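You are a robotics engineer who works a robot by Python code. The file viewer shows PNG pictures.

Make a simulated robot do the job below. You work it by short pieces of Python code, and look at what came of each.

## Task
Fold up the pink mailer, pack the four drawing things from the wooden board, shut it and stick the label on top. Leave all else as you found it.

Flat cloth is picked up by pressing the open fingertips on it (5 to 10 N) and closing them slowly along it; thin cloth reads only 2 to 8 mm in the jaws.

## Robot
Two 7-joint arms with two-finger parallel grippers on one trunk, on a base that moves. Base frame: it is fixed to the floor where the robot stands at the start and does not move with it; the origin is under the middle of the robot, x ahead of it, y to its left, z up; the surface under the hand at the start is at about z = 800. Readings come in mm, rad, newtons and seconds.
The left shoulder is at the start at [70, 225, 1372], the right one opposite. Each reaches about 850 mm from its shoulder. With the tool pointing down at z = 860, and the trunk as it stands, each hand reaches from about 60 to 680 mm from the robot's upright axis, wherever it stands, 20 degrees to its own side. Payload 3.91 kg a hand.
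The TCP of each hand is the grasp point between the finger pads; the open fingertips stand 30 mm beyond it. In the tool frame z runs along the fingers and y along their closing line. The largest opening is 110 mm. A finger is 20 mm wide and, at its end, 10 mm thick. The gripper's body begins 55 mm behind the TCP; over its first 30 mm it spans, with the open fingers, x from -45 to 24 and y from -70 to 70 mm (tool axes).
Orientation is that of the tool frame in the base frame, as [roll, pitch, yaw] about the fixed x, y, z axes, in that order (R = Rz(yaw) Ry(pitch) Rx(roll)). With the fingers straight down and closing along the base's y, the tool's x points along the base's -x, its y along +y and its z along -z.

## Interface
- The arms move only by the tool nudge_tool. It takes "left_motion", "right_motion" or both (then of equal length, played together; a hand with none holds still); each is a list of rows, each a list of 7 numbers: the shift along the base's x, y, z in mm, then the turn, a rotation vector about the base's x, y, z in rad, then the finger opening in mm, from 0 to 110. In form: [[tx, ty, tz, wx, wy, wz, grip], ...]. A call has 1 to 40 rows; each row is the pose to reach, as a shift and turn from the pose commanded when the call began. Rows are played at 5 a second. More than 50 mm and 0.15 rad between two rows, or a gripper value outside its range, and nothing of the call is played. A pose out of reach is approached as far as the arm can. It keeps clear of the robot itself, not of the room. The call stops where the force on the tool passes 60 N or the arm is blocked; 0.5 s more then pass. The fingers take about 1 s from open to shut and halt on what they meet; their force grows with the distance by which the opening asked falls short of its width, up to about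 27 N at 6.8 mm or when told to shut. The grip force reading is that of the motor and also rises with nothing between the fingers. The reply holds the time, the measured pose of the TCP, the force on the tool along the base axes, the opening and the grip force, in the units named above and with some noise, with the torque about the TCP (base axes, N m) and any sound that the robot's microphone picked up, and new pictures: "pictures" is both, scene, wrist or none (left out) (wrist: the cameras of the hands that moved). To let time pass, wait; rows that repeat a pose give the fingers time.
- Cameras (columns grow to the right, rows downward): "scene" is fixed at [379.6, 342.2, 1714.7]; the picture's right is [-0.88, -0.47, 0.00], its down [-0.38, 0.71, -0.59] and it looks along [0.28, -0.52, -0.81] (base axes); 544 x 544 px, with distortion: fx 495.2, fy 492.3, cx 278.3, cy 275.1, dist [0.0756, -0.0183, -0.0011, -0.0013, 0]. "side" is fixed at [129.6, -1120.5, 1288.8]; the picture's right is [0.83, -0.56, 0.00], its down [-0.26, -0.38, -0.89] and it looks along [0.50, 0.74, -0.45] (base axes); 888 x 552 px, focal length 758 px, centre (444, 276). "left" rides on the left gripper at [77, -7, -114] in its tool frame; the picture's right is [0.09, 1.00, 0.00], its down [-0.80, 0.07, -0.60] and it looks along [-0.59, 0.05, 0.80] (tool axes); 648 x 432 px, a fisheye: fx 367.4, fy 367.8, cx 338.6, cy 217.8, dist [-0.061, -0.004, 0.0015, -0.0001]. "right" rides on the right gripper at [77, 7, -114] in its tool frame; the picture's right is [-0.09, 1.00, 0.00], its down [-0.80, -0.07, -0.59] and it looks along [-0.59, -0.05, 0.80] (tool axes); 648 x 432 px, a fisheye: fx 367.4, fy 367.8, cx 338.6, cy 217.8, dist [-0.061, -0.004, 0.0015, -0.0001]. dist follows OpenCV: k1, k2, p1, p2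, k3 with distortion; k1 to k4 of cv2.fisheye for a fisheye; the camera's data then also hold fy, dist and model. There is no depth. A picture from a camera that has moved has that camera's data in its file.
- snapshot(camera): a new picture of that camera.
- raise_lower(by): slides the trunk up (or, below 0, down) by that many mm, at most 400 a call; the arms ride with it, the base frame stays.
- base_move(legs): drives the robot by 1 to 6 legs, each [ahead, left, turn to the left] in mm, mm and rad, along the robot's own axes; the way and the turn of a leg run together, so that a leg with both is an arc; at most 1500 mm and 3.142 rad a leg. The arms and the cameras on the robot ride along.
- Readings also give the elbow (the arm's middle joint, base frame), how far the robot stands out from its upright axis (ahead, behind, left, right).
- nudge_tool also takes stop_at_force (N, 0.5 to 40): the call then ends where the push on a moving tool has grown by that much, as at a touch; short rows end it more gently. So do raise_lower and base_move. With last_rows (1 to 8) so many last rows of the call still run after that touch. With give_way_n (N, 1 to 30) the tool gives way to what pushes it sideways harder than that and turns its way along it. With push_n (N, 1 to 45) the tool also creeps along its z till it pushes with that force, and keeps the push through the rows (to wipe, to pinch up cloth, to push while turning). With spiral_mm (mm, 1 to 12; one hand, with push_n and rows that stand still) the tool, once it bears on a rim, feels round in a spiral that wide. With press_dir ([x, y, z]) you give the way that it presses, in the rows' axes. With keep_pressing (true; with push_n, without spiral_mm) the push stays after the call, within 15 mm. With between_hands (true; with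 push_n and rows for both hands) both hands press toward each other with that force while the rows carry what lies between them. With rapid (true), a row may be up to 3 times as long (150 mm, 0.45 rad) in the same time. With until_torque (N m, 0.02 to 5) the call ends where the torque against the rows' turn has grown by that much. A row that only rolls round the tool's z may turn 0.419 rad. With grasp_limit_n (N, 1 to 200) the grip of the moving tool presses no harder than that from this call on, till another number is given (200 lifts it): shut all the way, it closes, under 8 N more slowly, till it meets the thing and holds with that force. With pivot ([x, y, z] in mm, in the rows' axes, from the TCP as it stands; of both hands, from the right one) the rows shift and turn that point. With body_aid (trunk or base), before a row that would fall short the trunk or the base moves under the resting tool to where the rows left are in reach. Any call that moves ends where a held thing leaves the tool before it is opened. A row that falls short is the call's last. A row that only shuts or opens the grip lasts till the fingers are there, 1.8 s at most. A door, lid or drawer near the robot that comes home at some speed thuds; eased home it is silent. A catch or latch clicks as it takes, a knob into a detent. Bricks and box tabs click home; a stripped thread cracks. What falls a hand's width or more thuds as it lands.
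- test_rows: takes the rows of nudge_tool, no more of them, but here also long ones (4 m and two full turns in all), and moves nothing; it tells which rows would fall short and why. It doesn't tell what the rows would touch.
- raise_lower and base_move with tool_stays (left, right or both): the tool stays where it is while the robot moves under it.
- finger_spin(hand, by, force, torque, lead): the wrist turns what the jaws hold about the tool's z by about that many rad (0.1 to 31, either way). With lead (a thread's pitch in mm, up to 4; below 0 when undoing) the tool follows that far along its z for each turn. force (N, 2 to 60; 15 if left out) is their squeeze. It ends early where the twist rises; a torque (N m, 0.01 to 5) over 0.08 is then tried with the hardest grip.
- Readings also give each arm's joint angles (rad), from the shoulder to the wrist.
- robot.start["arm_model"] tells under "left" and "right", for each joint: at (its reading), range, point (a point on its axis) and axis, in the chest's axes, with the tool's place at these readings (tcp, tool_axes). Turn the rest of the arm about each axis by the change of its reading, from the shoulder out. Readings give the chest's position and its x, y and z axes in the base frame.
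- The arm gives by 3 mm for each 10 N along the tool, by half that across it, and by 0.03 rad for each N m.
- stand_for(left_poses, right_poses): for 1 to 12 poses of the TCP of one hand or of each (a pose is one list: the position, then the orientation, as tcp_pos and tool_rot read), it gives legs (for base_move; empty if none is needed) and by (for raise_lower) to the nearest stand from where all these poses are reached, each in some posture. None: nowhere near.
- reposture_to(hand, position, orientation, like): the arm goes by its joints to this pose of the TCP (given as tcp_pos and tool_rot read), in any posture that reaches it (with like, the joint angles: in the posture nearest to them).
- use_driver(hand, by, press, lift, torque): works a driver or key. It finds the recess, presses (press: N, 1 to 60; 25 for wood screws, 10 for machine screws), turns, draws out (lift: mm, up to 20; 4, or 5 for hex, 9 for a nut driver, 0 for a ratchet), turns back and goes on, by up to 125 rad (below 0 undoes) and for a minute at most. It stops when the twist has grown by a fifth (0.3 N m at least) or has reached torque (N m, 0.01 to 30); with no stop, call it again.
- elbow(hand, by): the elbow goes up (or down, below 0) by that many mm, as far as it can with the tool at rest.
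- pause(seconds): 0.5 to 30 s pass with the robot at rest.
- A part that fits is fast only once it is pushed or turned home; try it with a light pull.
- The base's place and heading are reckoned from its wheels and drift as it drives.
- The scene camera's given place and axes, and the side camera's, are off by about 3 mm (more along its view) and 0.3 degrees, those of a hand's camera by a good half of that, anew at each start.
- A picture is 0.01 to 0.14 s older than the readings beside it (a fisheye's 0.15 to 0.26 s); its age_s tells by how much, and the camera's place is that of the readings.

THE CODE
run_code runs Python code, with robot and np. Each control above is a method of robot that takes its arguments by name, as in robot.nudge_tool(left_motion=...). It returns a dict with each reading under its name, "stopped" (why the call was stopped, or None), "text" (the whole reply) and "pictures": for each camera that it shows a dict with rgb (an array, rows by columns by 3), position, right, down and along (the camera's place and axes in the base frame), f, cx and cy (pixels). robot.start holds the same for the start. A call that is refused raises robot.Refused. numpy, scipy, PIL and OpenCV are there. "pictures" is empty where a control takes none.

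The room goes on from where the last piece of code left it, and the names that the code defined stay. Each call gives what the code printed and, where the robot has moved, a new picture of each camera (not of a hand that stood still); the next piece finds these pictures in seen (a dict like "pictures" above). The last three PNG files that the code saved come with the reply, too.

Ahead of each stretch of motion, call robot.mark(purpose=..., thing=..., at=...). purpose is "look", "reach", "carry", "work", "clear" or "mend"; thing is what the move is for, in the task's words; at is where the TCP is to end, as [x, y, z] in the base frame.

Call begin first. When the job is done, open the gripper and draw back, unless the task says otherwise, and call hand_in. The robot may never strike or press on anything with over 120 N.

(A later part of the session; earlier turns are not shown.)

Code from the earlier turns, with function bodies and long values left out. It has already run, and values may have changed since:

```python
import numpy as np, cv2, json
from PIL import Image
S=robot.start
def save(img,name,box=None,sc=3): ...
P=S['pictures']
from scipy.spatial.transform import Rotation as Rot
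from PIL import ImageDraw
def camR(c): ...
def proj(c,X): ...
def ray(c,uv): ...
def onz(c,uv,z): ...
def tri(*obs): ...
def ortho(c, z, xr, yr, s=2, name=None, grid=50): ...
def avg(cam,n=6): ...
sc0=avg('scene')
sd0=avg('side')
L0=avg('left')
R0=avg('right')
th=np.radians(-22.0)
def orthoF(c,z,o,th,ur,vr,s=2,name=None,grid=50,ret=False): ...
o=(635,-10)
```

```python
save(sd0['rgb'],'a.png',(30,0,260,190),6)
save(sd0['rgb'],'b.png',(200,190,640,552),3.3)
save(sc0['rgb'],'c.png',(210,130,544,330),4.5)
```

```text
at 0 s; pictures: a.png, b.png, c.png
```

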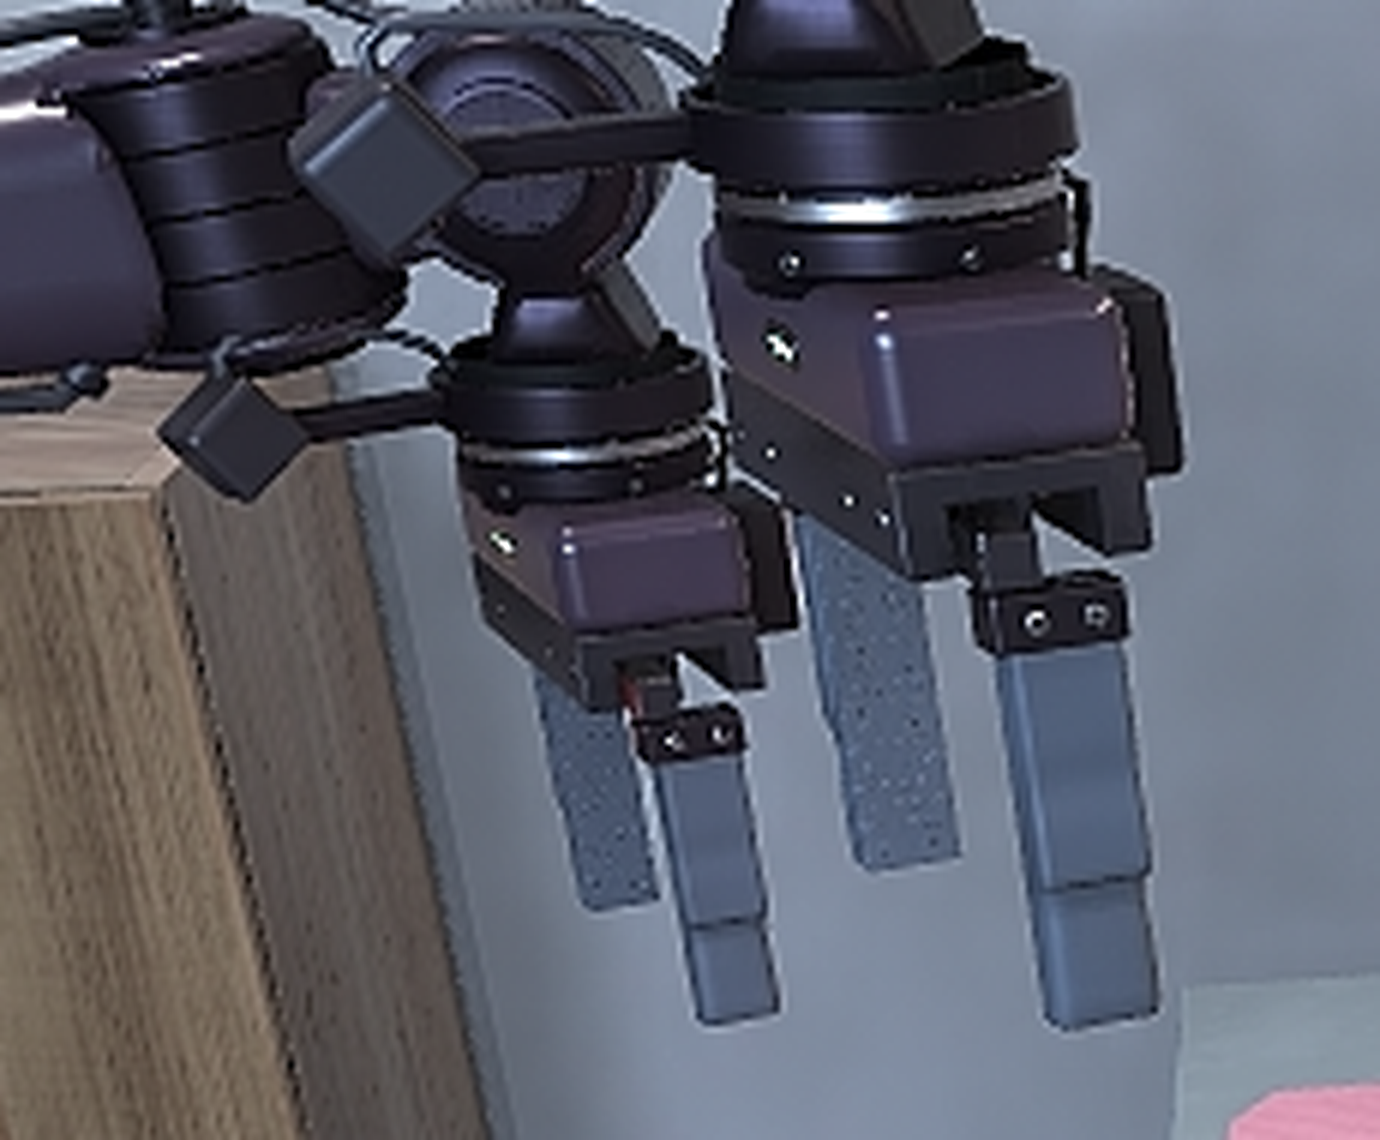

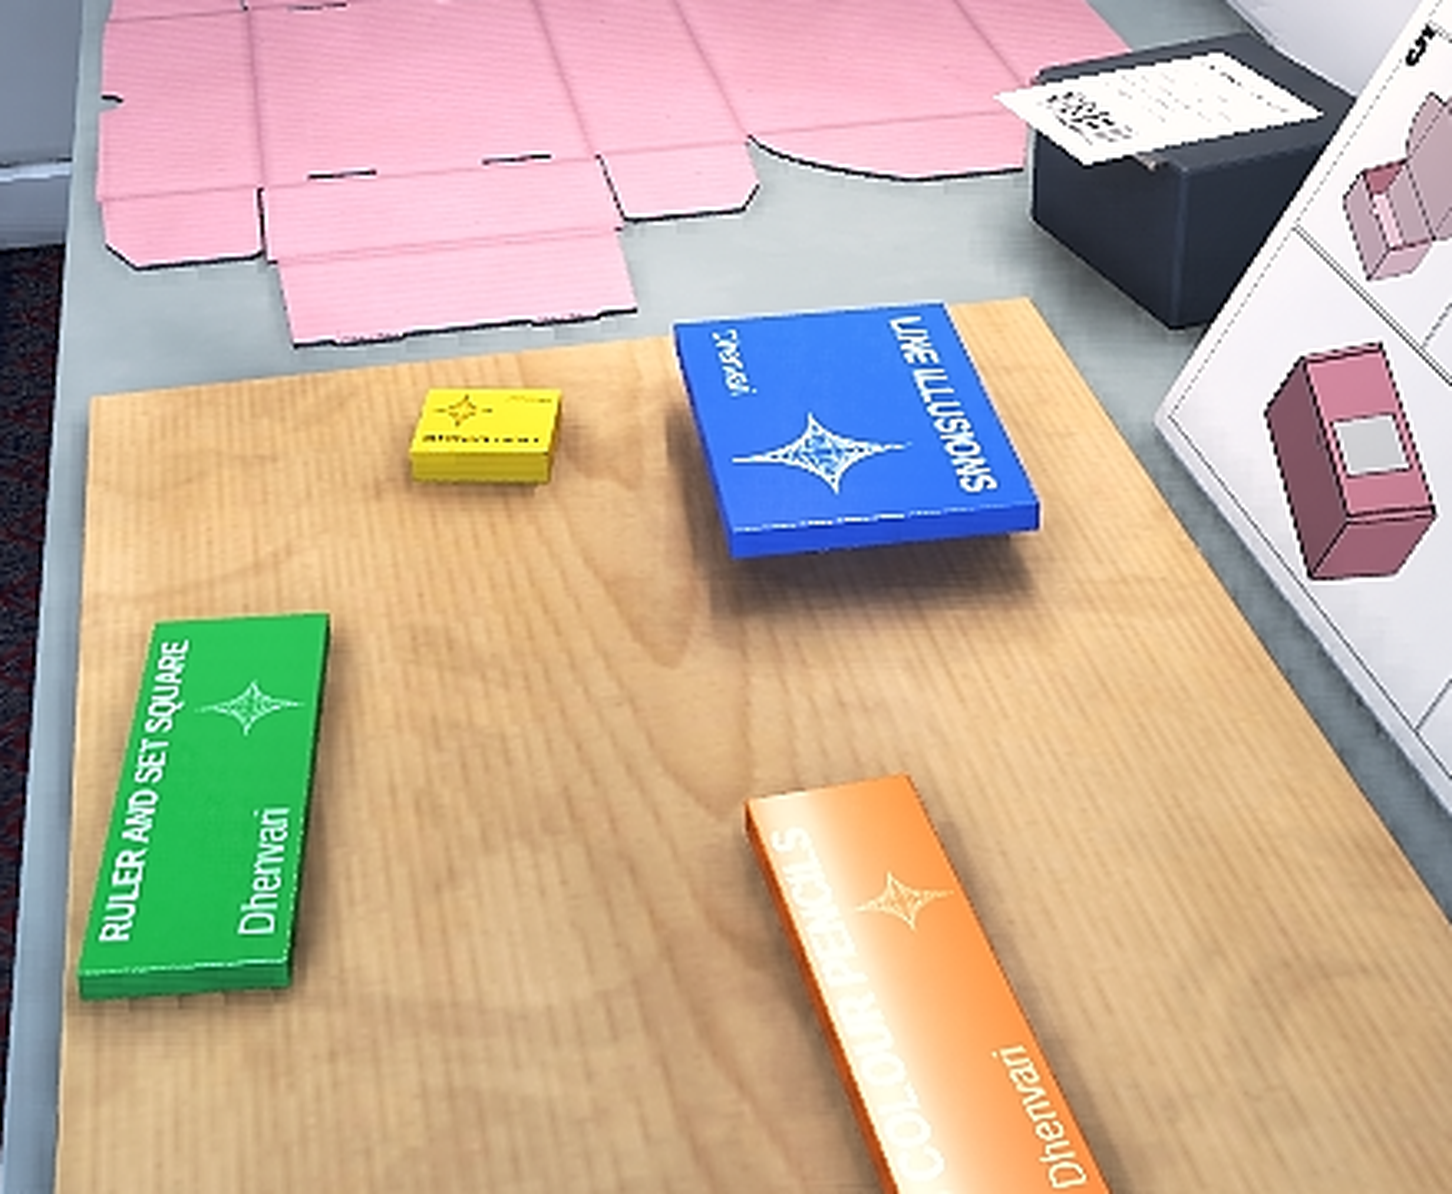

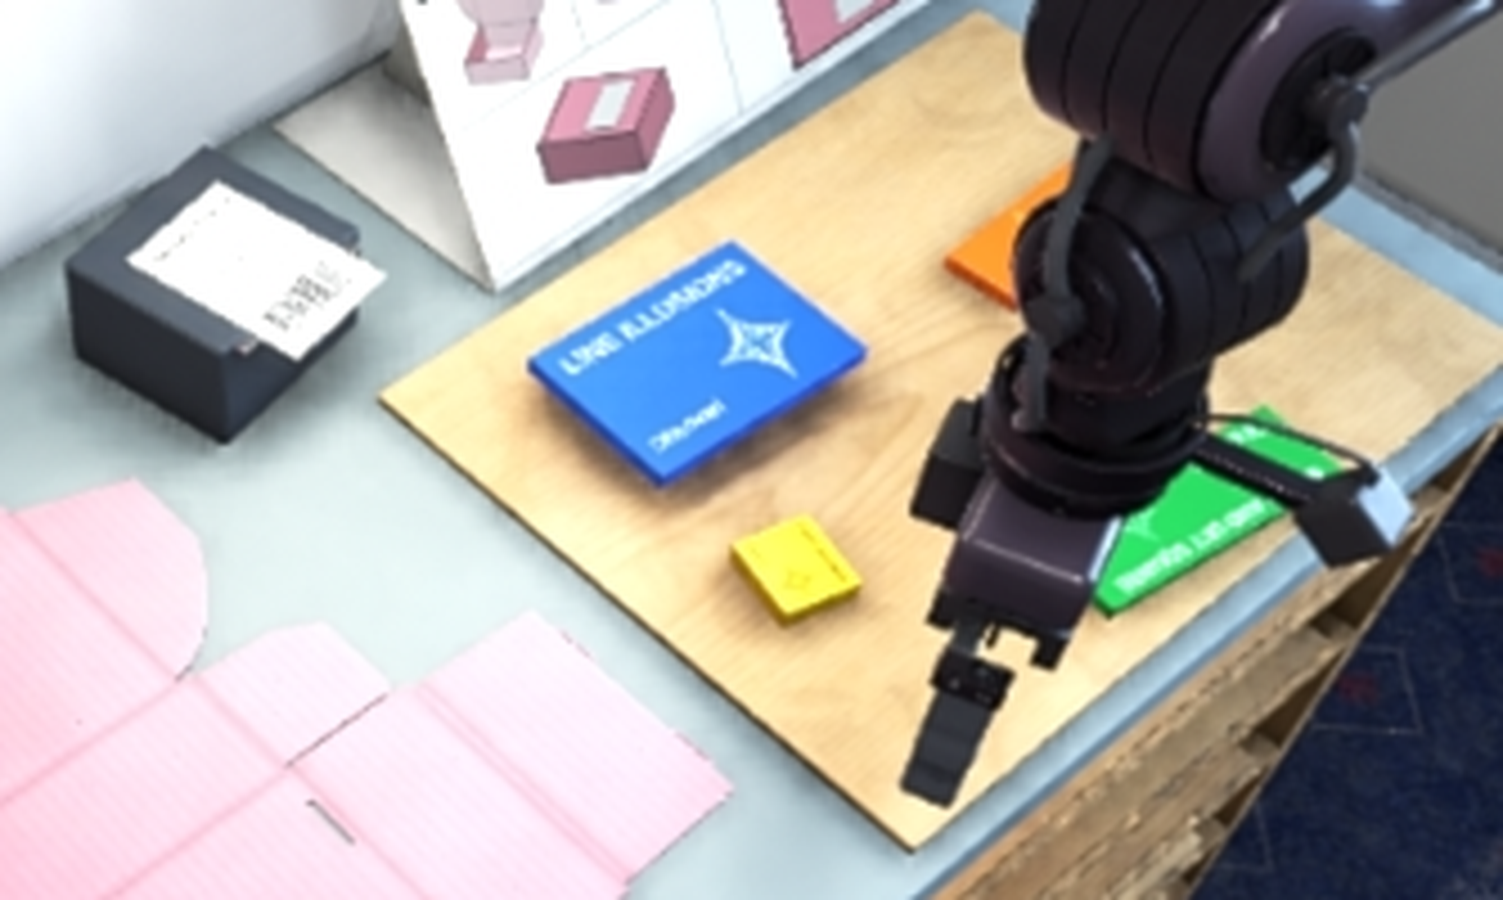

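```python
orthoF(sd0,805,o,th,(-200,420),(-320,320),2.2,'a.png')
def Rm(rpy): return Rot.from_euler('xyz',rpy).as_matrix()
def finger_boxes(p,R,op):
    out=[]
    for sg in (1,-1):
        pts=np.array([[x,sg*(op/2+y),z] for z in (30,-40) for x,y in ((-10,0),(10,0),(10,10),(-10,10))])
        out.append(np.array(p)+pts@R.T)
    return out
BOXE=[(0,1),(1,2),(2,3),(3,0),(4,5),(5,6),(6,7),(7,4),(0,4),(1,5),(2,6),(3,7)]
def overlay(c,segs,name,box=None,sc=3,pts=None,col=(255,0,0)):
    im=Image.fromarray(c['rgb']); 
    if box is None: box=(0,0,im.width,im.height)
    im=im.crop(box); im=im.resize((int(im.width*sc),int(im.height*sc)),Image.LANCZOS); D=ImageDraw.Draw(im)
    f=lambda X:(proj(c,X)+.5-np.array(box[:2]))*sc
    for sgm in segs:
        a,b=np.array(sgm[0],float),np.array(sgm[1],float)
        q=f(a+(b-a)*np.linspace(0,1,8)[:,None]); D.line([tuple(x) for x in q],fill=sgm[2] if len(sgm)>2 else col)
    if pts is not None:
        for q in f(pts): D.ellipse([q[0]-3,q[1]-3,q[0]+3,q[1]+3],outline=(0,255,0))
    if name: im.save(name)
    return im
def fsegs(r,hands=('left','right')):
    s=[]
    for h in hands:
        for B in finger_boxes(r[h+'_tcp_pos'],Rm(r[h+'_tool_rot']),r[h+'_opening']): s+=[(B[i],B[j]) for i,j in BOXE]
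    return s
overlay(sd0,fsegs(S),'b.png',(110,80,240,190),10)
overlay(sc0,fsegs(S),'c.png',(390,220,480,320),10)
```

```text
at 0 s; pictures: a.png, b.png, c.png
```

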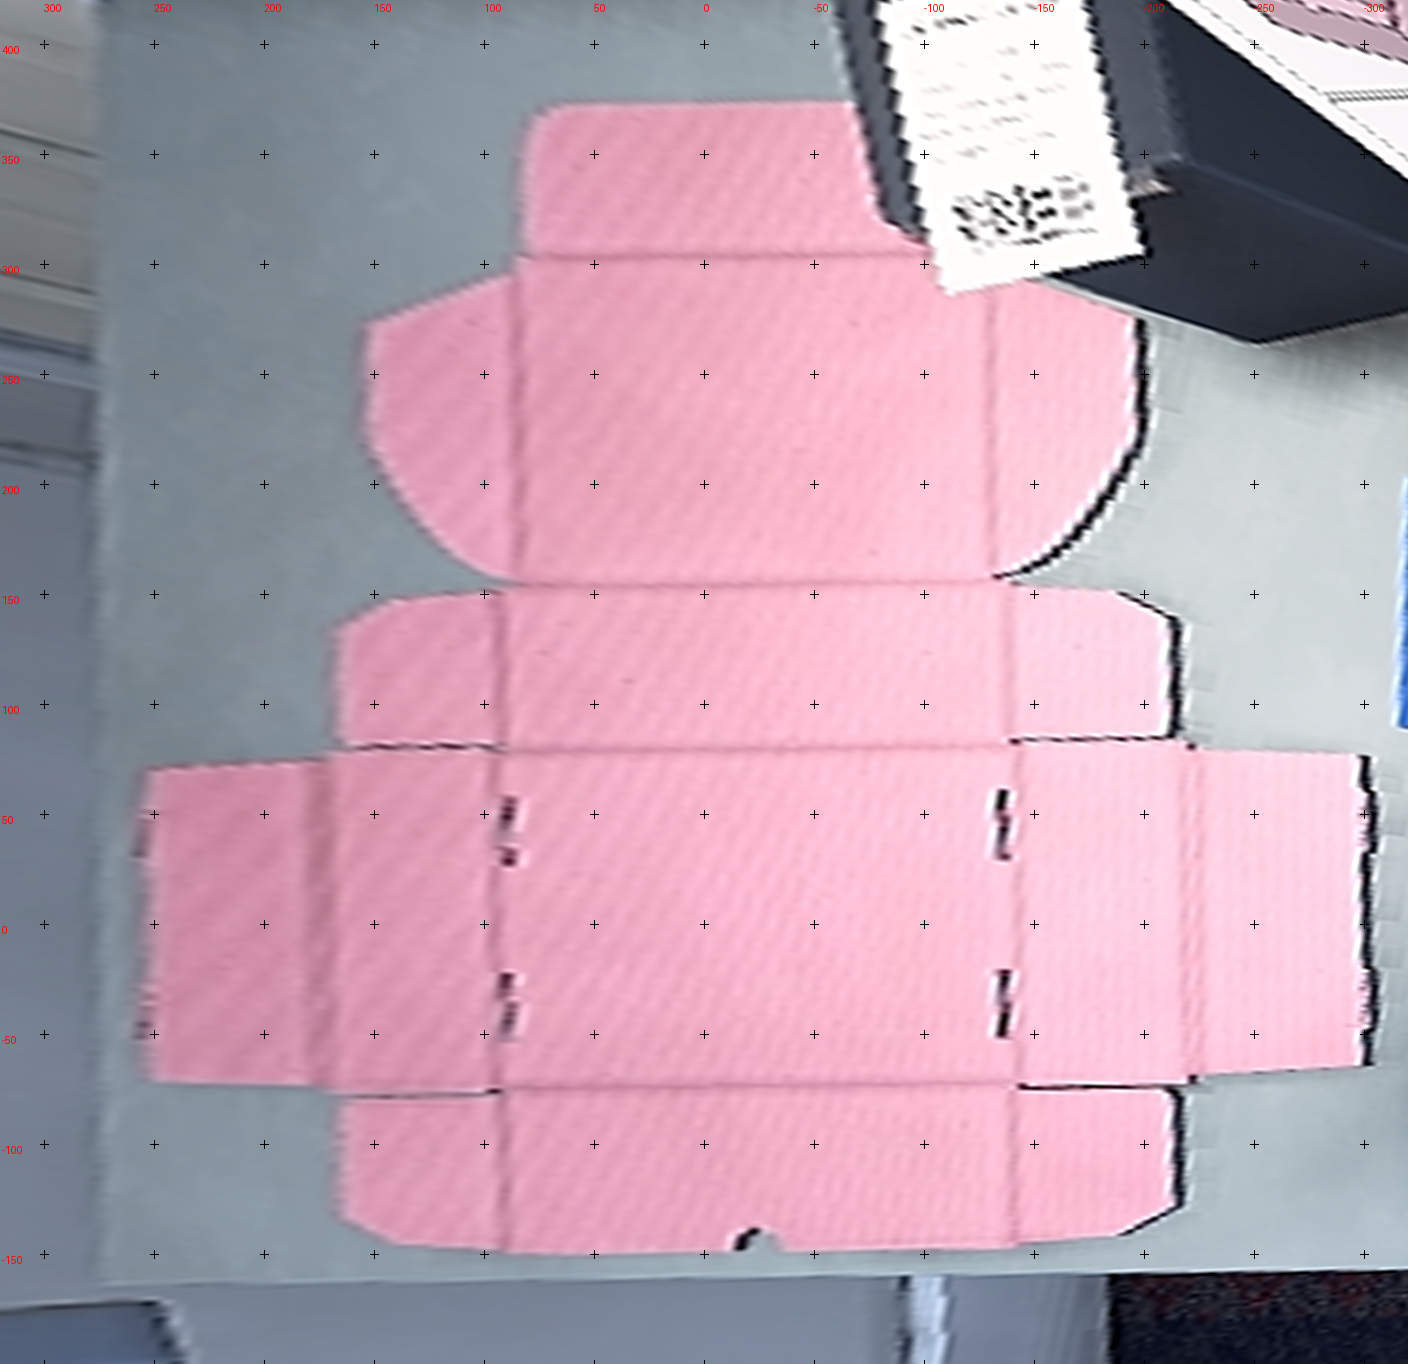

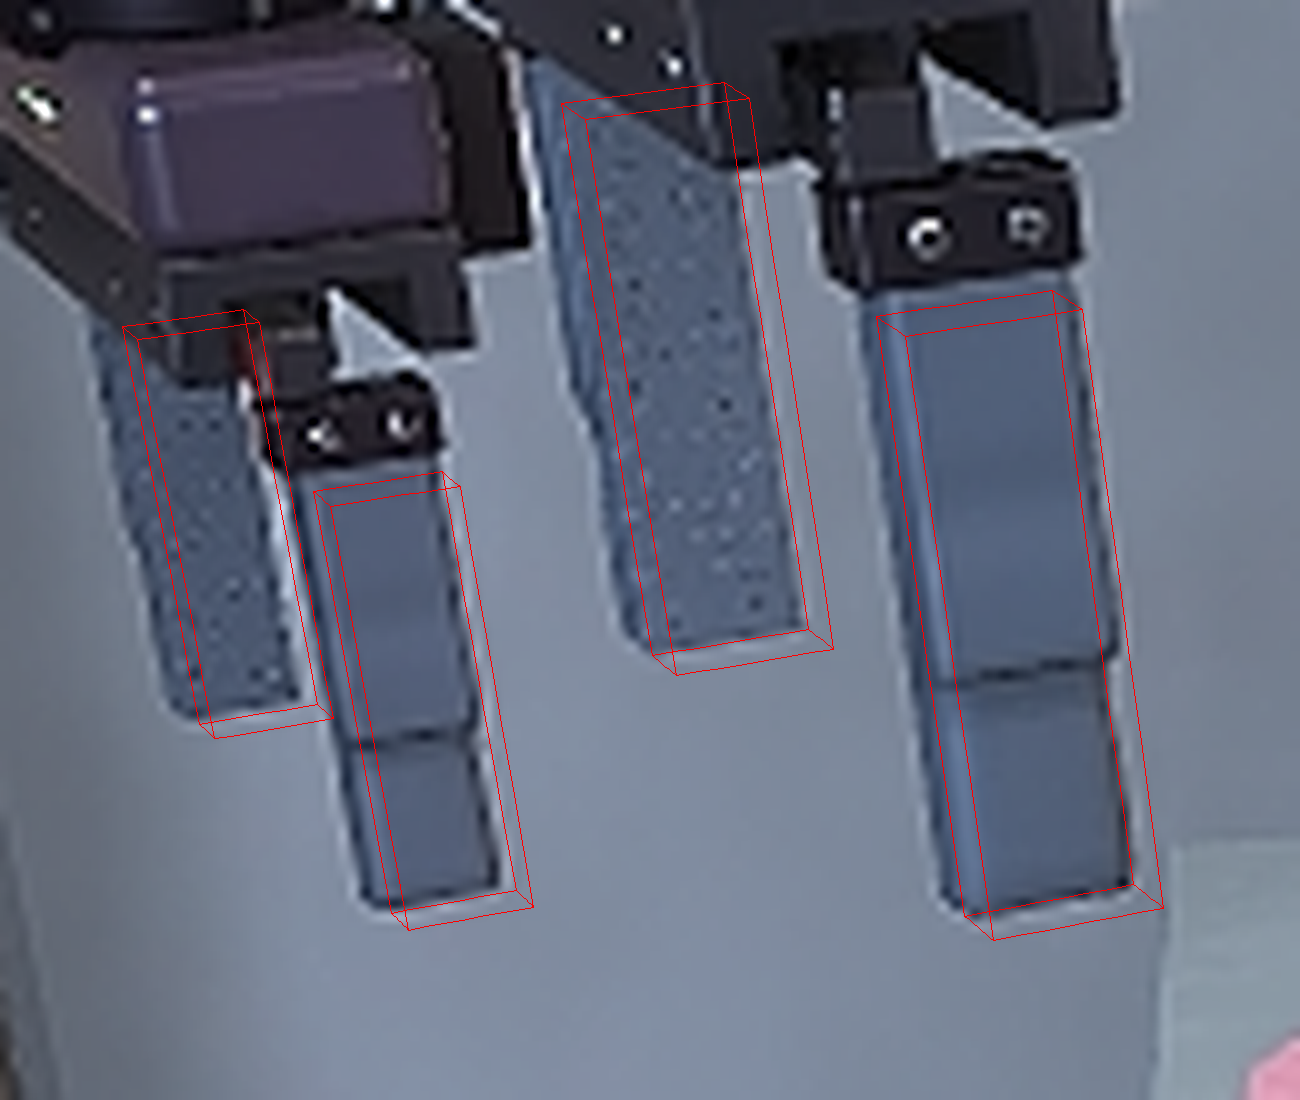

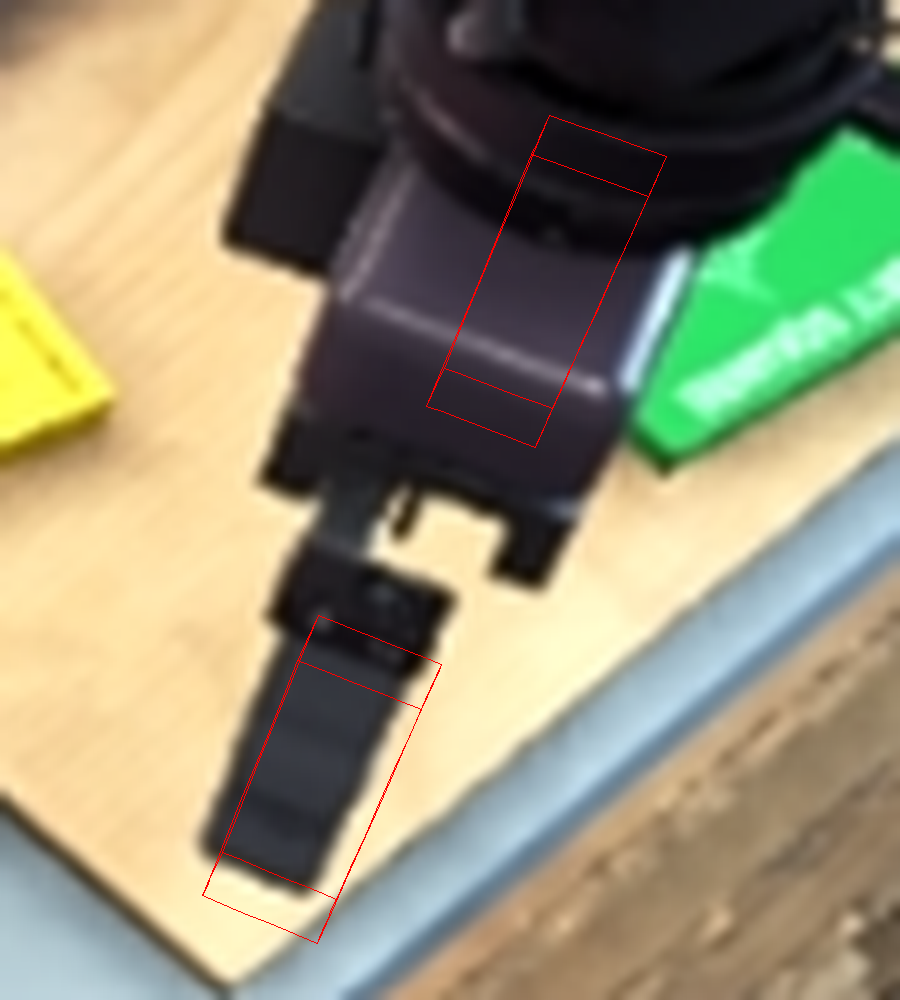

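```python
from scipy.optimize import least_squares
def o2px(c,z,o,th,ur1,vr1,s,p):
    u=ur1-p[1]/s; v=vr1-p[0]/s
    return proj(c,[o[0]+u*np.cos(th)-v*np.sin(th),o[1]+u*np.sin(th)+v*np.cos(th),z])[0]
scn=dict(A=(1005,981),B=(1003,803),C=(511,986),D=(509,807),E=(1016,1066),F=(499,1072),G=(1013,718),H=(501,724),I=(1361,1046),J=(155,1057),K=(1359,731),L=(153,746),M=(518,234),N=(990,555),O=(760,1207))
sid=dict(A=(1003,1004),B=(1002,824),C=(509,1006),D=(510,831),E=(1018,1086),F=(499,1092),G=(1011,741),H=(499,748),I=(1362,1066),J=(150,1080),K=(1360,756),L=(148,772),M=(518,258),N=(992,578),O=(757,1229))
rgt=dict(A=(682,273),E=(694,331),F=(346,337),I=(927,319),J=(108,327),O=(518,429))
lft=dict(A=(864,340),B=(864,197),E=(874,408),G=(872,133))
obs=[]
for k,p in scn.items(): obs.append(('scene',k,o2px(sc0,805,o,th,420,320,2.2,p)))
for k,p in sid.items(): obs.append(('side',k,o2px(sd0,805,o,th,420,320,2.2,p)))
for k,p in rgt.items(): obs.append(('right',k,o2px(R0,805,o,th,150,320,1.5,p)))
for k,p in lft.items(): obs.append(('left',k,o2px(L0,805,o,th,150,350,1.8,p)))
cams={'scene':sc0,'side':sd0,'right':R0,'left':L0}
def tip(r,h,sg,y=10): return np.array(r[h+'_tcp_pos'])+Rm(r[h+'_tool_rot'])@np.array([0,sg*(r[h+'_opening']/2+y),30])
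known=[('side',tip(S,'right',-1),(-2.9,-2.2)),('side',tip(S,'left',-1),(-3.1,-2.1)),('scene',tip(S,'right',1),(-0.5,-4.0))]
known=[(c,X,proj(cams[c],X)[0]+np.array(d)) for c,X,d in known]
def adj(c,p):
    c=dict(c); Rr=Rot.from_rotvec(p[3:6]).as_matrix()
    c['position']=np.array(c['position'])+p[:3]
    for k in ('right','down','along'): c[k]=Rr@np.array(c[k])
    return c
names=list(scn); cn=list(cams)
def res(x):
    cc={k:adj(cams[k],x[6*i:6*i+6]) for i,k in enumerate(cn)}; z=x[24]; pts={k:np.r_[x[25+2*i:27+2*i],z] for i,k in enumerate(names)}
    r=[(proj(cc[c],pts[k])[0]-uv)/0.6 for c,k,uv in obs]+[(proj(cc[c],X)[0]-uv)/0.7 for c,X,uv in known]
    for i,k in enumerate(cn):
        f=1 if i<2 else .6
        r.append(x[6*i:6*i+3]/(3.5*f)); r.append(x[6*i+3:6*i+6]/(np.radians(.3)*f))
    return np.concatenate(r)
x0=np.r_[np.zeros(24),803,np.concatenate([onz(sc0,[uv for c,kk,uv in obs if c=='scene' and kk==k][0],803)[0,:2] for k in names])]
sol=least_squares(res,x0,x_scale='jac'); x=sol.x
np.set_printoptions(precision=2,suppress=True,linewidth=160)
print(sol.cost,x[24]); 
for i,k in enumerate(cn): print(k,x[6*i:6*i+3],np.degrees(x[6*i+3:6*i+6]))
pts={k:x[25+2*i:27+2*i] for i,k in enumerate(names)}
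ctr=(pts['A']+pts['B']+pts['C']+pts['D'])/4
d=(pts['J']+pts['L']-pts['I']-pts['K'])+(pts['F']+pts['H']-pts['E']-pts['G'])*.4; th0=np.arctan2(-d[0],d[1]); print(ctr,np.degrees(th0))
for k in names: print(k,Rot.from_euler('z',-th0).as_matrix()[:2,:2]@(pts[k]-ctr))
CAL={k:x[6*i:6*i+6].copy() for i,k in enumerate(cn)}
print(np.sqrt(np.diag(np.linalg.inv(sol.jac.T@sol.jac)))[24:29])
ctr0=ctr.copy(); Z0=x[24]
orthoF(adj(sc0,CAL['scene']),Z0,ctr,th0,(-200,420),(-320,320),2.2,'a.png')
```

```text
8.080987641948816 800.5108072003301
scene [-1.22  2.38 -1.66] [ 0.16  0.19 -0.02]
side [ 0.35 -0.62 -0.39] [-0.16 -0.06 -0.13]
right [ 0.38  0.78 -1.5 ] [ 0.03  0.04 -0.07]
left [0.26 0.31 0.57] [-0.02 -0.02  0.06]
[634.64 -32.77] -21.419148425205268
A [ -40.66 -111.61]
B [  40.47 -112.49]
C [-40.15 112.04]
D [ 40.34 112.07]
E [ -78.9  -117.93]
F [-79.5  117.15]
G [  78.13 -117.65]
H [ 78.1  115.51]
I [ -72.2  -274.98]
J [-71.4  274.62]
K [  70.01 -274.58]
L [ 69.45 273.93]
M [301.18 105.39]
N [ 152.94 -107.88]
O [-142.92    0.35]
[0.98 0.97 1.24 1.16 1.43]
at 0 s; pictures: a.png
```

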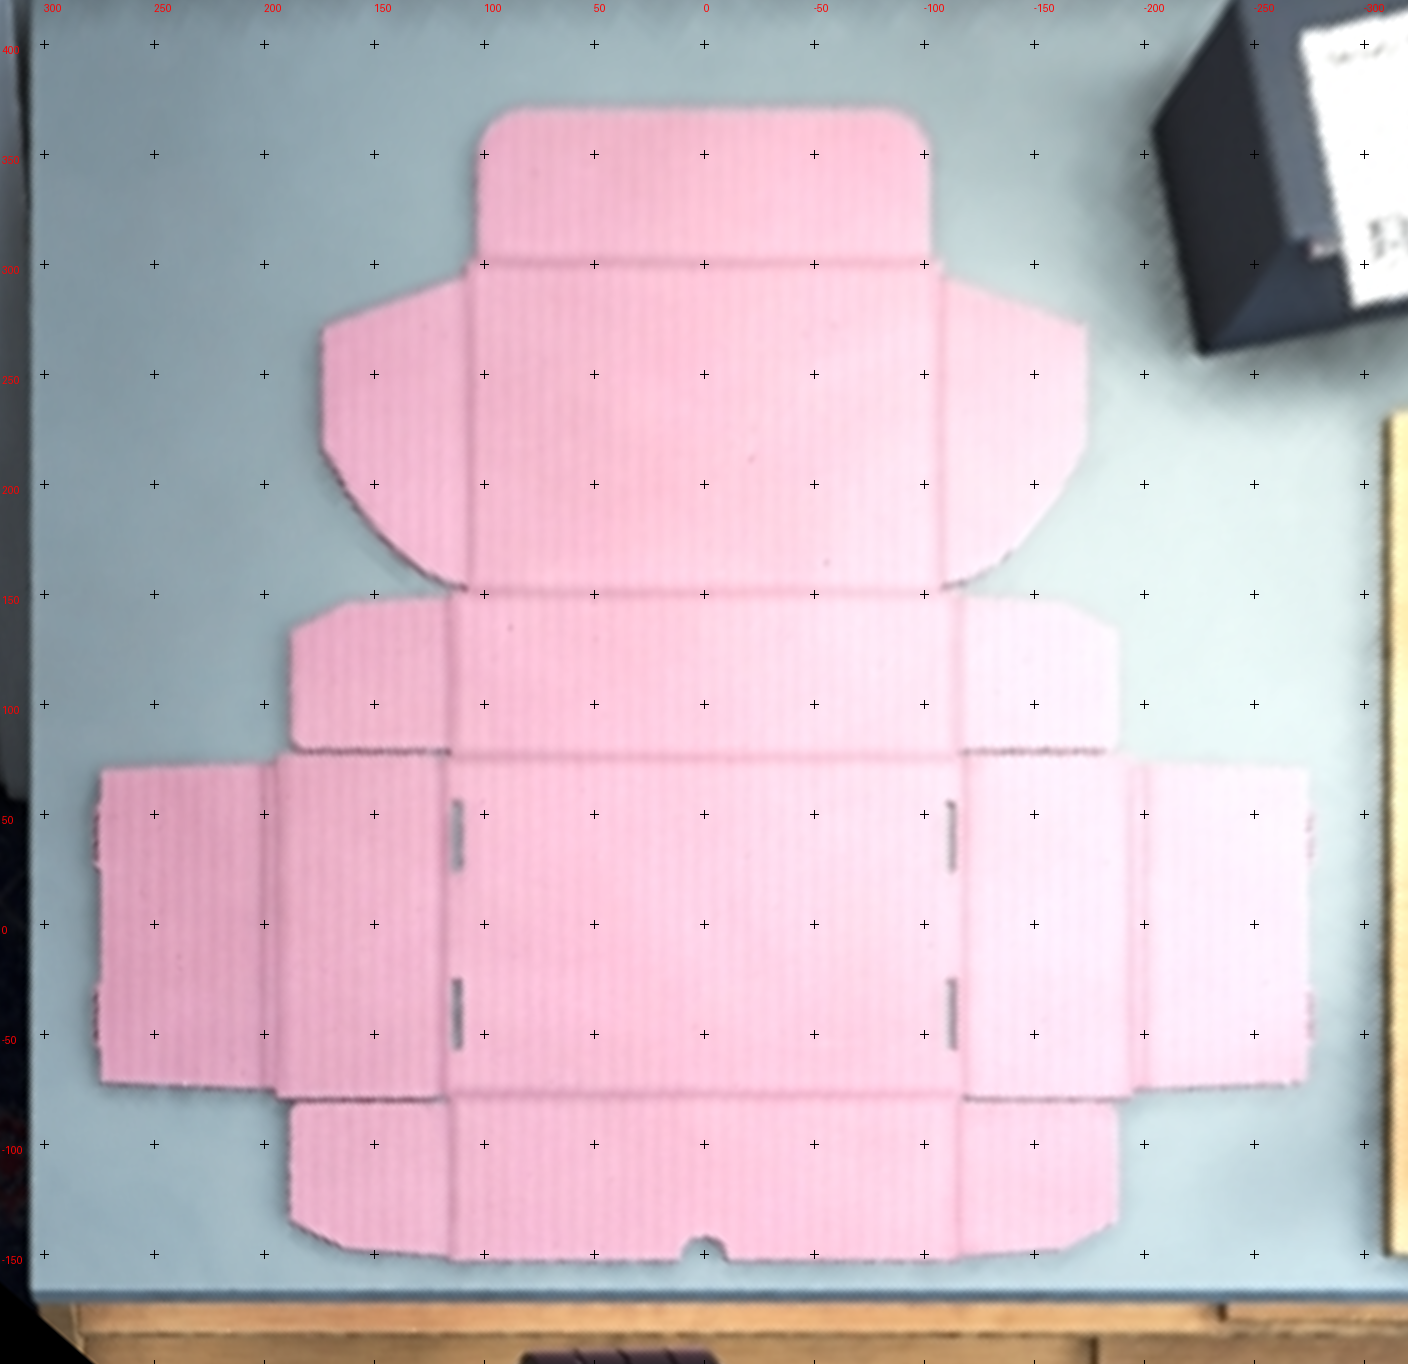

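```python
SC=lambda c:adj(c,CAL['scene']); SD=lambda c:adj(c,CAL['side'])
def gam(c,g=.55):
    c=dict(c); c['rgb']=(255*(c['rgb']/255.)**g).astype(np.uint8); return c
ortho(gam(SC(sc0)),300,(-100,500),(-450,350),1.2,'a.png')
ortho(gam(SD(sd0)),300,(-100,500),(-450,350),1.2,'b.png')
AM=S['arm_model']
def fk(h,q):
    m=AM[h]; T=np.eye(4); pts=[]; axes=[]
    for i in range(7):
        p=np.array(m['point'][i]); a=np.array(m['axis'][i]); a=a/np.linalg.norm(a)
        pts.append(T[:3,:3]@p+T[:3,3]); axes.append(T[:3,:3]@a)
        Ri=Rot.from_rotvec(a*(q[i]-m['at'][i])).as_matrix(); Ti=np.eye(4); Ti[:3,:3]=Ri; Ti[:3,3]=p-Ri@p; T=T@Ti
    return T[:3,:3]@np.array(m['tcp'])+T[:3,3], T[:3,:3]@np.array(m['tool_axes']).T, np.array(pts), np.array(axes)
for h in ('left','right'):
    p,R,pp,aa=fk(h,S[h+'_joint angles']); C=np.array(S['chest axes']).T
    print(C@p+S['chest position'],S[h+'_tcp_pos']); print(fk(h,np.zeros(7))[2]); print(fk(h,np.zeros(7))[3]); print(fk(h,np.zeros(7))[:2])
```

```text
[402.73 177.34 912.13] [407.4, 176.4, 910.6]
[[  65.8   156.2     0.3 ]
 [  65.81  226.2     0.2 ]
 [  66.07  226.06  -89.79]
 [  86.71  225.9  -299.75]
 [  67.6   225.63 -584.87]
 [  67.87  225.56 -659.86]
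 [  68.08  225.46 -714.86]]
[[ 0. -1.  0.]
 [ 1.  0.  0.]
 [-0.  0.  1.]
 [ 0. -1.  0.]
 [ 1. -0.  0.]
 [-0. -1.  0.]
 [-0.  0.  1.]]
(array([  68.52,  225.33, -849.86]), array([[-1., -0.,  0.],
       [-0.,  1., -0.],
       [-0., -0., -1.]]))
[ 379.91 -222.31 1031.23] [384.3, -222.0, 1028.9]
[[  65.8  -153.8     0.5 ]
 [  65.84 -223.8     0.57]
 [  66.07 -223.88  -89.46]
 [  86.69 -224.05 -299.44]
 [  67.57 -224.32 -584.47]
 [  67.73 -224.44 -659.5 ]
 [  67.93 -224.49 -714.5 ]]
[[ 0. -1.  0.]
 [-1. -0. -0.]
 [ 0. -0. -1.]
 [ 0. -1.  0.]
 [-1. -0. -0.]
 [ 0. -1.  0.]
 [ 0. -0. -1.]]
(array([  68.25, -224.66, -849.5 ]), array([[-1.,  0.,  0.],
       [ 0.,  1., -0.],
       [-0., -0., -1.]]))
at 0 s; pictures: a.png, b.png
```

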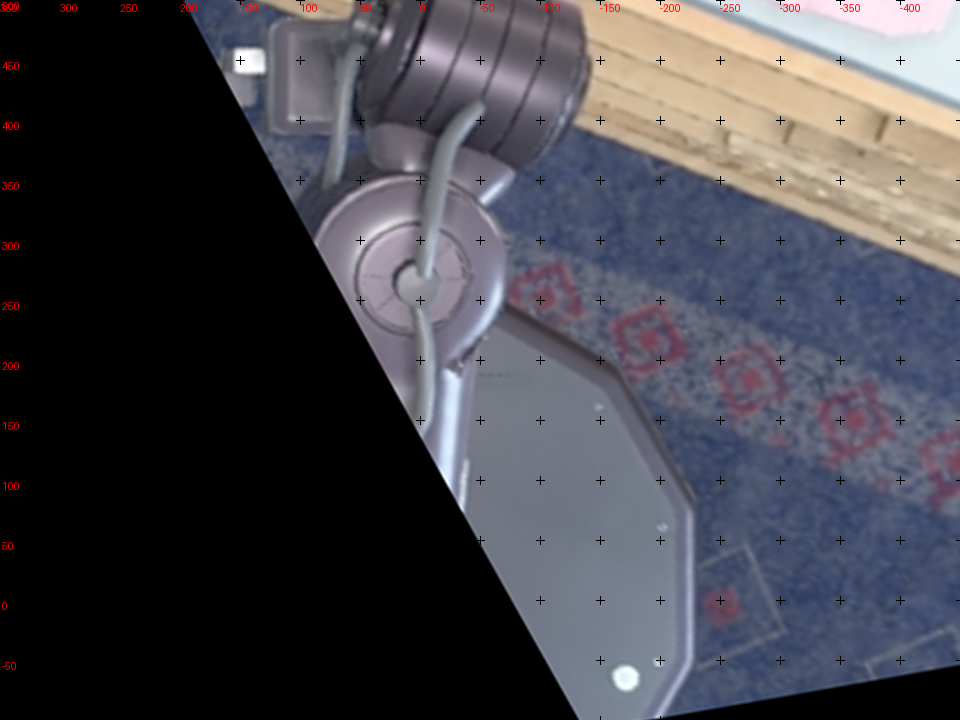

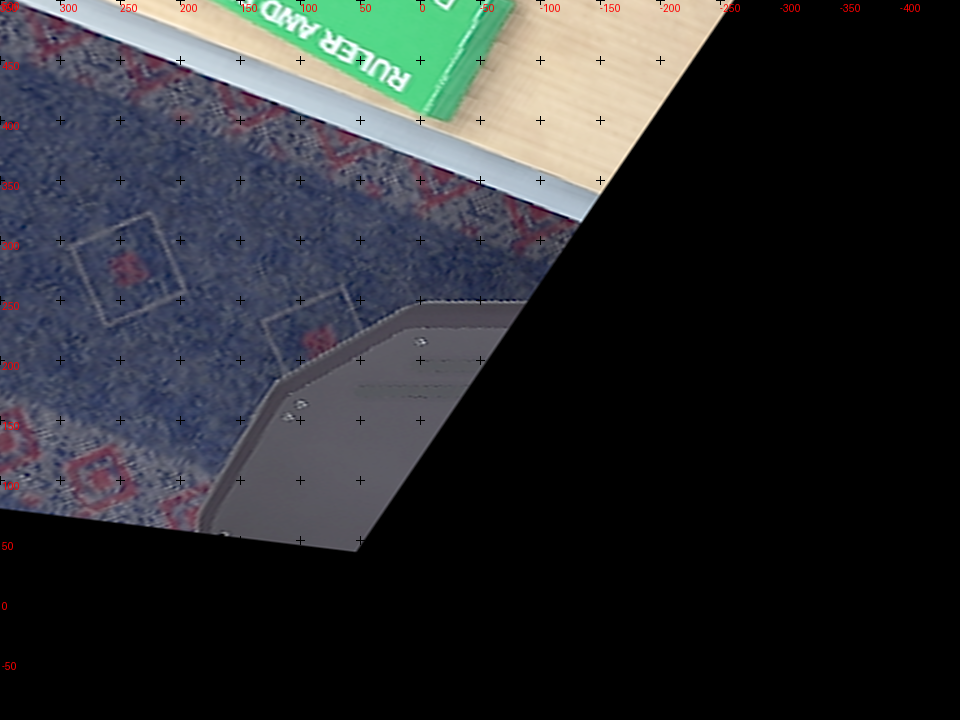

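```python
def Rz(a): return Rot.from_euler('z',a).as_matrix()
def Rx(a): return Rot.from_euler('x',a).as_matrix()
def Ry(a): return Rot.from_euler('y',a).as_matrix()
D2R=np.pi/180
RD=np.diag([-1.,1,-1])
def ik(h,p,R,q0=None,tries=6,seed=0,marg=0.08):
    rg=np.array(AM[h]['range']); lo=rg[:,0]+marg; hi=rg[:,1]-marg; mid=rg.mean(1); hw=(rg[:,1]-rg[:,0])/2
    rs=np.random.RandomState(seed); best=None
    for t in range(tries):
        q=np.array(q0,float) if (q0 is not None and t==0) else lo+(hi-lo)*rs.rand(7)
        q=np.clip(q,lo,hi)
        for it in range(80):
            pp,RR,P_,A_=fk(h,q); e=np.r_[(p-pp)/300,Rot.from_matrix(R@RR.T).as_rotvec()]
            J=np.vstack([np.cross(A_,pp-P_).T/300,A_.T])
            w=np.ones(7)
            for _ in range(2):
                Jw=J*w; Ji=Jw.T@np.linalg.inv(Jw@Jw.T+1e-3*np.eye(6)); dq=w*(Ji@e+(np.eye(7)-Ji@Jw)@(-0.15*((q-mid)/hw)**3*(it<60)))
                bad=((q<=lo+1e-6)&(dq<0))|((q>=hi-1e-6)&(dq>0))
                if not bad.any(): break
                w[bad]=0
            n=np.abs(dq).max(); q=np.clip(q+dq*min(1,.3/max(n,1e-9)),lo,hi)
            if it>10 and n<1e-4: break
        pp,RR,P_,A_=fk(h,q); err=np.linalg.norm(p-pp)+300*np.linalg.norm(Rot.from_matrix(R@RR.T).as_rotvec())
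        if best is None or err<best[0]-.5: best=(err,q.copy(),P_)
        if err<1: break
    return best
def chk(h,tcp,R,ur=-490,vr=-30,zc=1300,q0=None,tries=4):
    p=np.array([tcp[0]-ur-8,tcp[1]-vr,tcp[2]+800-zc]); e,q,P_=ik(h,p,R,q0 if q0 is not None else S[h+'_joint angles'],tries)
    return e,q,P_[3]+[ur,vr,zc-800]
Y=lambda a:Rz(a*D2R)@RD
tests=[('left',(20,55,30),Y(0)),('left',(0,60,30),Y(-90)),('right',(-98,-40,30),Y(90)),('right',(20,-40,70),Y(90)),('right',(105,-133,30),Y(0)),('right',(245,-120,30),Y(0)),('right',(0,-219,30),Y(0)),('left',(0,219,30),Y(0)),('right',(0,40,30),Y(0)),('left',(0,-40,30),Y(0)),('right',(150,-40,280),Y(90)),('right',(316,0,30),Y(90))]
for zc in (1371,1280,1200):
    print(zc)
    for h,t,R in tests:
        e,q,el=chk(h,t,R,zc=zc); print(' ',h,t,round(e,1),q,el.round())
```

```text
1371
  left (20, 55, 30) 0.0 [ 0.33 -0.02 -0.31  1.1  -0.5  -1.4   0.79] [-308.  184.  294.]
  left (0, 60, 30) 0.0 [ 0.32  0.04 -0.34  1.14 -0.81 -1.37 -0.46] [-310.  202.  293.]
  right (-98, -40, 30) 0.0 [ 0.84  0.23 -1.51  1.28 -1.2  -0.63  0.9 ] [-202. -303.  375.]
  right (20, -40, 70) 0.0 [ 1.03  0.05 -1.47  0.84 -1.24 -0.43  0.68] [-164. -251.  420.]
  right (105, -133, 30) 2.1 [ 1.14 -0.18 -2.49  0.26 -0.82  0.58  2.45] [-165. -189.  435.]
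  right (245, -120, 30) 186.8 [ 1.29 -0.09 -2.49  0.41 -0.57  0.7   2.73] [-143. -214.  474.]
  right (0, -219, 30) 0.0 [ 0.72  0.5  -1.07  1.11 -1.21 -0.63  1.87] [-237. -382.  374.]
  left (0, 219, 30) 0.0 [ 0.16  0.08  0.08  1.29 -0.54 -1.45  0.45] [-355.  222.  280.]
  right (0, 40, 30) 0.0 [ 0.61 -0.21 -0.69  0.69 -0.72 -1.21  1.37] [-245. -180.  342.]
  left (0, -40, 30) 0.0 [ 0.38 -0.12 -0.5   1.   -0.45 -1.38  0.95] [-296.  150.  303.]
  right (150, -40, 280) 0.8 [ 1.69 -0.29 -2.49  0.52 -1.09  0.86  0.98] [-141. -156.  590.]
  right (316, 0, 30) 230.3 [ 1.11 -0.32 -0.16  0.11  0.17 -1.08 -1.39] [-161. -156.  464.]
1280
  left (20, 55, 30) 0.0 [ 0.25 -0.08 -0.29  1.42 -0.05 -1.69  0.35] [-330.  165.  196.]
  left (0, 60, 30) 0.0 [ 0.19 -0.09 -0.22  1.5  -0.32 -1.71 -1.02] [-349.  165.  191.]
  right (-98, -40, 30) 0.1 [ 1.24  0.25 -1.81  1.57 -1.25 -0.31  1.31] [-146. -310.  382.]
  right (20, -40, 70) 0.0 [ 1.37  0.13 -1.77  1.16 -1.28 -0.09  1.04] [-131. -273.  417.]
  right (105, -133, 30) 0.0 [ 1.08  0.1  -1.08  0.56 -1.33 -0.6   1.83] [-154. -266.  349.]
  right (245, -120, 30) 143.2 [ 1.41 -0.12 -2.49  0.41 -0.71  0.79  2.64] [-134. -206.  418.]
  right (0, -219, 30) 0.0 [ 1.08  0.65 -1.46  1.4  -1.31 -0.34  2.26] [-201. -419.  365.]
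  left (0, 219, 30) 0.0 [ 0.12  0.    0.06  1.6  -0.03 -1.72 -0.03] [-366.  198.  185.]
  right (0, 40, 30) 0.2 [ 1.05 -0.12 -1.33  0.8  -1.39 -0.57  2.37] [-166. -197.  338.]
  left (0, -40, 30) 0.0 [ 0.29 -0.16 -0.48  1.33 -0.05 -1.67  0.55] [-321.  138.  204.]
  right (150, -40, 280) 2.5 [ 1.86 -0.3  -2.49  0.54 -1.22  0.99  0.9 ] [-149. -153.  547.]
  right (316, 0, 30) 279.2 [ 1.31 -0.22  2.49  0.12  0.54  0.99  2.5 ] [-143. -200.  389.]
1200
  left (20, 55, 30) 0.0 [ 0.32 -0.04 -0.4   1.58  0.27 -1.91  0.14] [-311.  176.  122.]
  left (0, 60, 30) 0.0 [ 0.25 -0.04 -0.36  1.67  0.14 -1.93 -1.34] [-332.  176.  115.]
  right (-98, -40, 30) 0.0 [ 1.55  0.25 -1.91  1.77 -1.24 -0.08  1.51] [-129. -309.  389.]
  right (20, -40, 70) 0.0 [ 1.63  0.15 -1.9   1.34 -1.27  0.14  1.2 ] [-125. -279.  414.]
  right (105, -133, 30) 0.1 [ 1.4   0.21 -1.63  0.87 -1.39 -0.06  2.23] [-131. -296.  348.]
  right (245, -120, 30) 113.3 [ 1.52 -0.14 -2.49  0.41 -0.85  0.86  2.55] [-130. -200.  371.]
  right (0, -219, 30) 0.1 [ 1.39  0.7  -1.67  1.59 -1.36 -0.14  2.45] [-187. -433.  357.]
  left (0, 219, 30) 4.5 [ 0.17  0.01  0.05  1.76  0.01 -1.93 -0.06] [-352.  201.  108.]
  right (0, 40, 30) 0.1 [ 1.4  -0.07 -1.7   1.07 -1.39 -0.09  2.72] [-131. -212.  349.]
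  left (0, -40, 30) 0.0 [ 0.36 -0.14 -0.58  1.49  0.26 -1.89  0.34] [-303.  142.  130.]
  right (150, -40, 280) 18.9 [ 1.98 -0.32 -2.49  0.5  -1.39  1.08  0.75] [-161. -147.  499.]
  right (316, 0, 30) 258.8 [ 1.48 -0.31 -2.49  0.25 -0.67  1.02  1.29] [-144. -152.  361.]
at 0 s; pictures: none, as the robot has not moved
```

```python
ST=dict(S); LOG=[]
def upd(r,show=True):
    for k,v in r.items():
        if k not in('pictures','text'): ST[k]=v
    LOG.append({k:v for k,v in r.items() if k!='pictures'})
    if show: brief(r)
    return r
BX=dict(c=ctr0.copy(),th=th0,z=Z0)
def toW(p): p=np.asarray(p,float); return p@Rz(BX['th']).T+np.r_[BX['c'],BX['z']]
def toB(p): return (np.asarray(p,float)-np.r_[BX['c'],BX['z']])@Rz(BX['th'])
def poseB(h,r=None):
    r=r or ST; return toB(r[h+'_tcp_pos']),Rz(-BX['th'])@Rm(r[h+'_tool_rot'])
def brief(r):
    print('t',r.get('time'),'stopped:',r.get('stopped'))
    for h in ('left','right'):
        if h+'_tcp_pos' in r:
            p,R=poseB(h,r); e=Rot.from_matrix(R@RD.T).as_euler('zyx',degrees=True)
            print(' ',h,'p',p.round(1),'zyx',e.round(1),'F',(np.array(r[h+'_contact_force'])@Rz(BX['th'])).round(1),'T',(np.array(r[h+'_ft_torque'])@Rz(BX['th'])).round(2),'op',r[h+'_opening'],'g',r[h+'_grasp_force'],'q',np.array(r[h+'_joint angles']).round(2))
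    for l in r['text'].split('\n'):
        if not l.startswith(('left_','right_','time','trunk travel','robot x','stands out','chest')) and l.strip(): print('  |',l)
goal=toW([-490,-20,0])[:2]; x,y,hd=S['robot x, y, heading']; dth=th0-hd
V=np.array([[np.sin(dth),-(1-np.cos(dth))],[1-np.cos(dth),np.sin(dth)]])/dth
al=np.linalg.solve(V,Rz(-hd)[:2,:2]@(goal-[x,y])); print(goal,al,dth)
robot.mark(purpose='reach',thing='pink mailer',at=[float(v) for v in toW([-83,156,60])])
r=upd(robot.base_move(legs=[[float(al[0]),float(al[1]),float(dth)]])); print(r['text'])
r=upd(robot.raise_lower(by=-50)); print(r['chest position'],r['robot x, y, heading'])
```

```text
[171.18 127.56] [144.75 160.05] -0.37083466299319034
t 2.3 stopped: None
  left p [-82.5 162.3 110.9] zyx [0.2 0.1 0.1] F [-0.6  0.3 -0.3] T [ 0.02  0.01 -0.03] op 110.2 g 0.0 q [-0.14 -0.04 -0.04  1.84 -0.32 -1.71  0.35]
  right p [-103.5 -236.1  228.6] zyx [ 0.1  0.1 -0. ] F [-0.5 -0.2 -0.4] T [0.   0.02 0.01] op 109.7 g 0.1 q [ 1.33  1.01 -1.56  2.07 -1.46 -0.21  2.62]
time: 2.3
left_tcp_pos: [617.1, 148.5, 911.4]
left_tool_rot: [3.14, -0.002, 2.771]
left_contact_force: [-0.5, 0.5, -0.3]
left_ft_torque: [0.02, 0.0, -0.03]
left_opening: 110.2
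left_grasp_force: 0.0
left_joint angles: [-0.138, -0.038, -0.042, 1.845, -0.319, -1.714, 0.354]
left_elbow: [298.3, 312.9, 1071.8]
right_tcp_pos: [452.1, -214.8, 1029.1]
right_tool_rot: [-3.141, -0.002, 2.77]
right_contact_force: [-0.5, 0.0, -0.4]
right_ft_torque: [0.01, 0.02, 0.01]
right_opening: 109.7
right_grasp_force: 0.1
right_joint angles: [1.326, 1.011, -1.557, 2.072, -1.461, -0.206, 2.62]
right_elbow: [231.7, -396.0, 1329.1]
trunk travel left (down, up): [-867.0, 73.0]
robot x, y, heading: [176.0, 127.1, -0.373]
stands out: [457.0, 265.0, 282.0, 535.0]
chest position: [178.5, 127.3, 1371.4]
chest axes: [[0.9321, -0.3622, -0.0035], [0.3622, 0.9321, 0.0004], [0.0031, -0.0016, 1.0]]
t 3.5 stopped: None
  left p [-82.5 161.2  60.6] zyx [0.2 0.1 0.1] F [ 0.6 -0.3 -0.8] T [ 0.   -0.01  0.02] op 110.2 g 0.0 q [-0.14 -0.04 -0.04  1.84 -0.32 -1.71  0.36]
  right p [-102.6 -236.7  179. ] zyx [ 0.1  0.1 -0. ] F [-0.8 -0.2 -0.8] T [-0.03  0.01  0.03] op 109.7 g 0.1 q [ 1.32  1.01 -1.56  2.07 -1.46 -0.21  2.62]
[178.5, 127.6, 1324.2] [176.0, 127.2, -0.373]
at 3 s; pictures: scene, right, left, side
```

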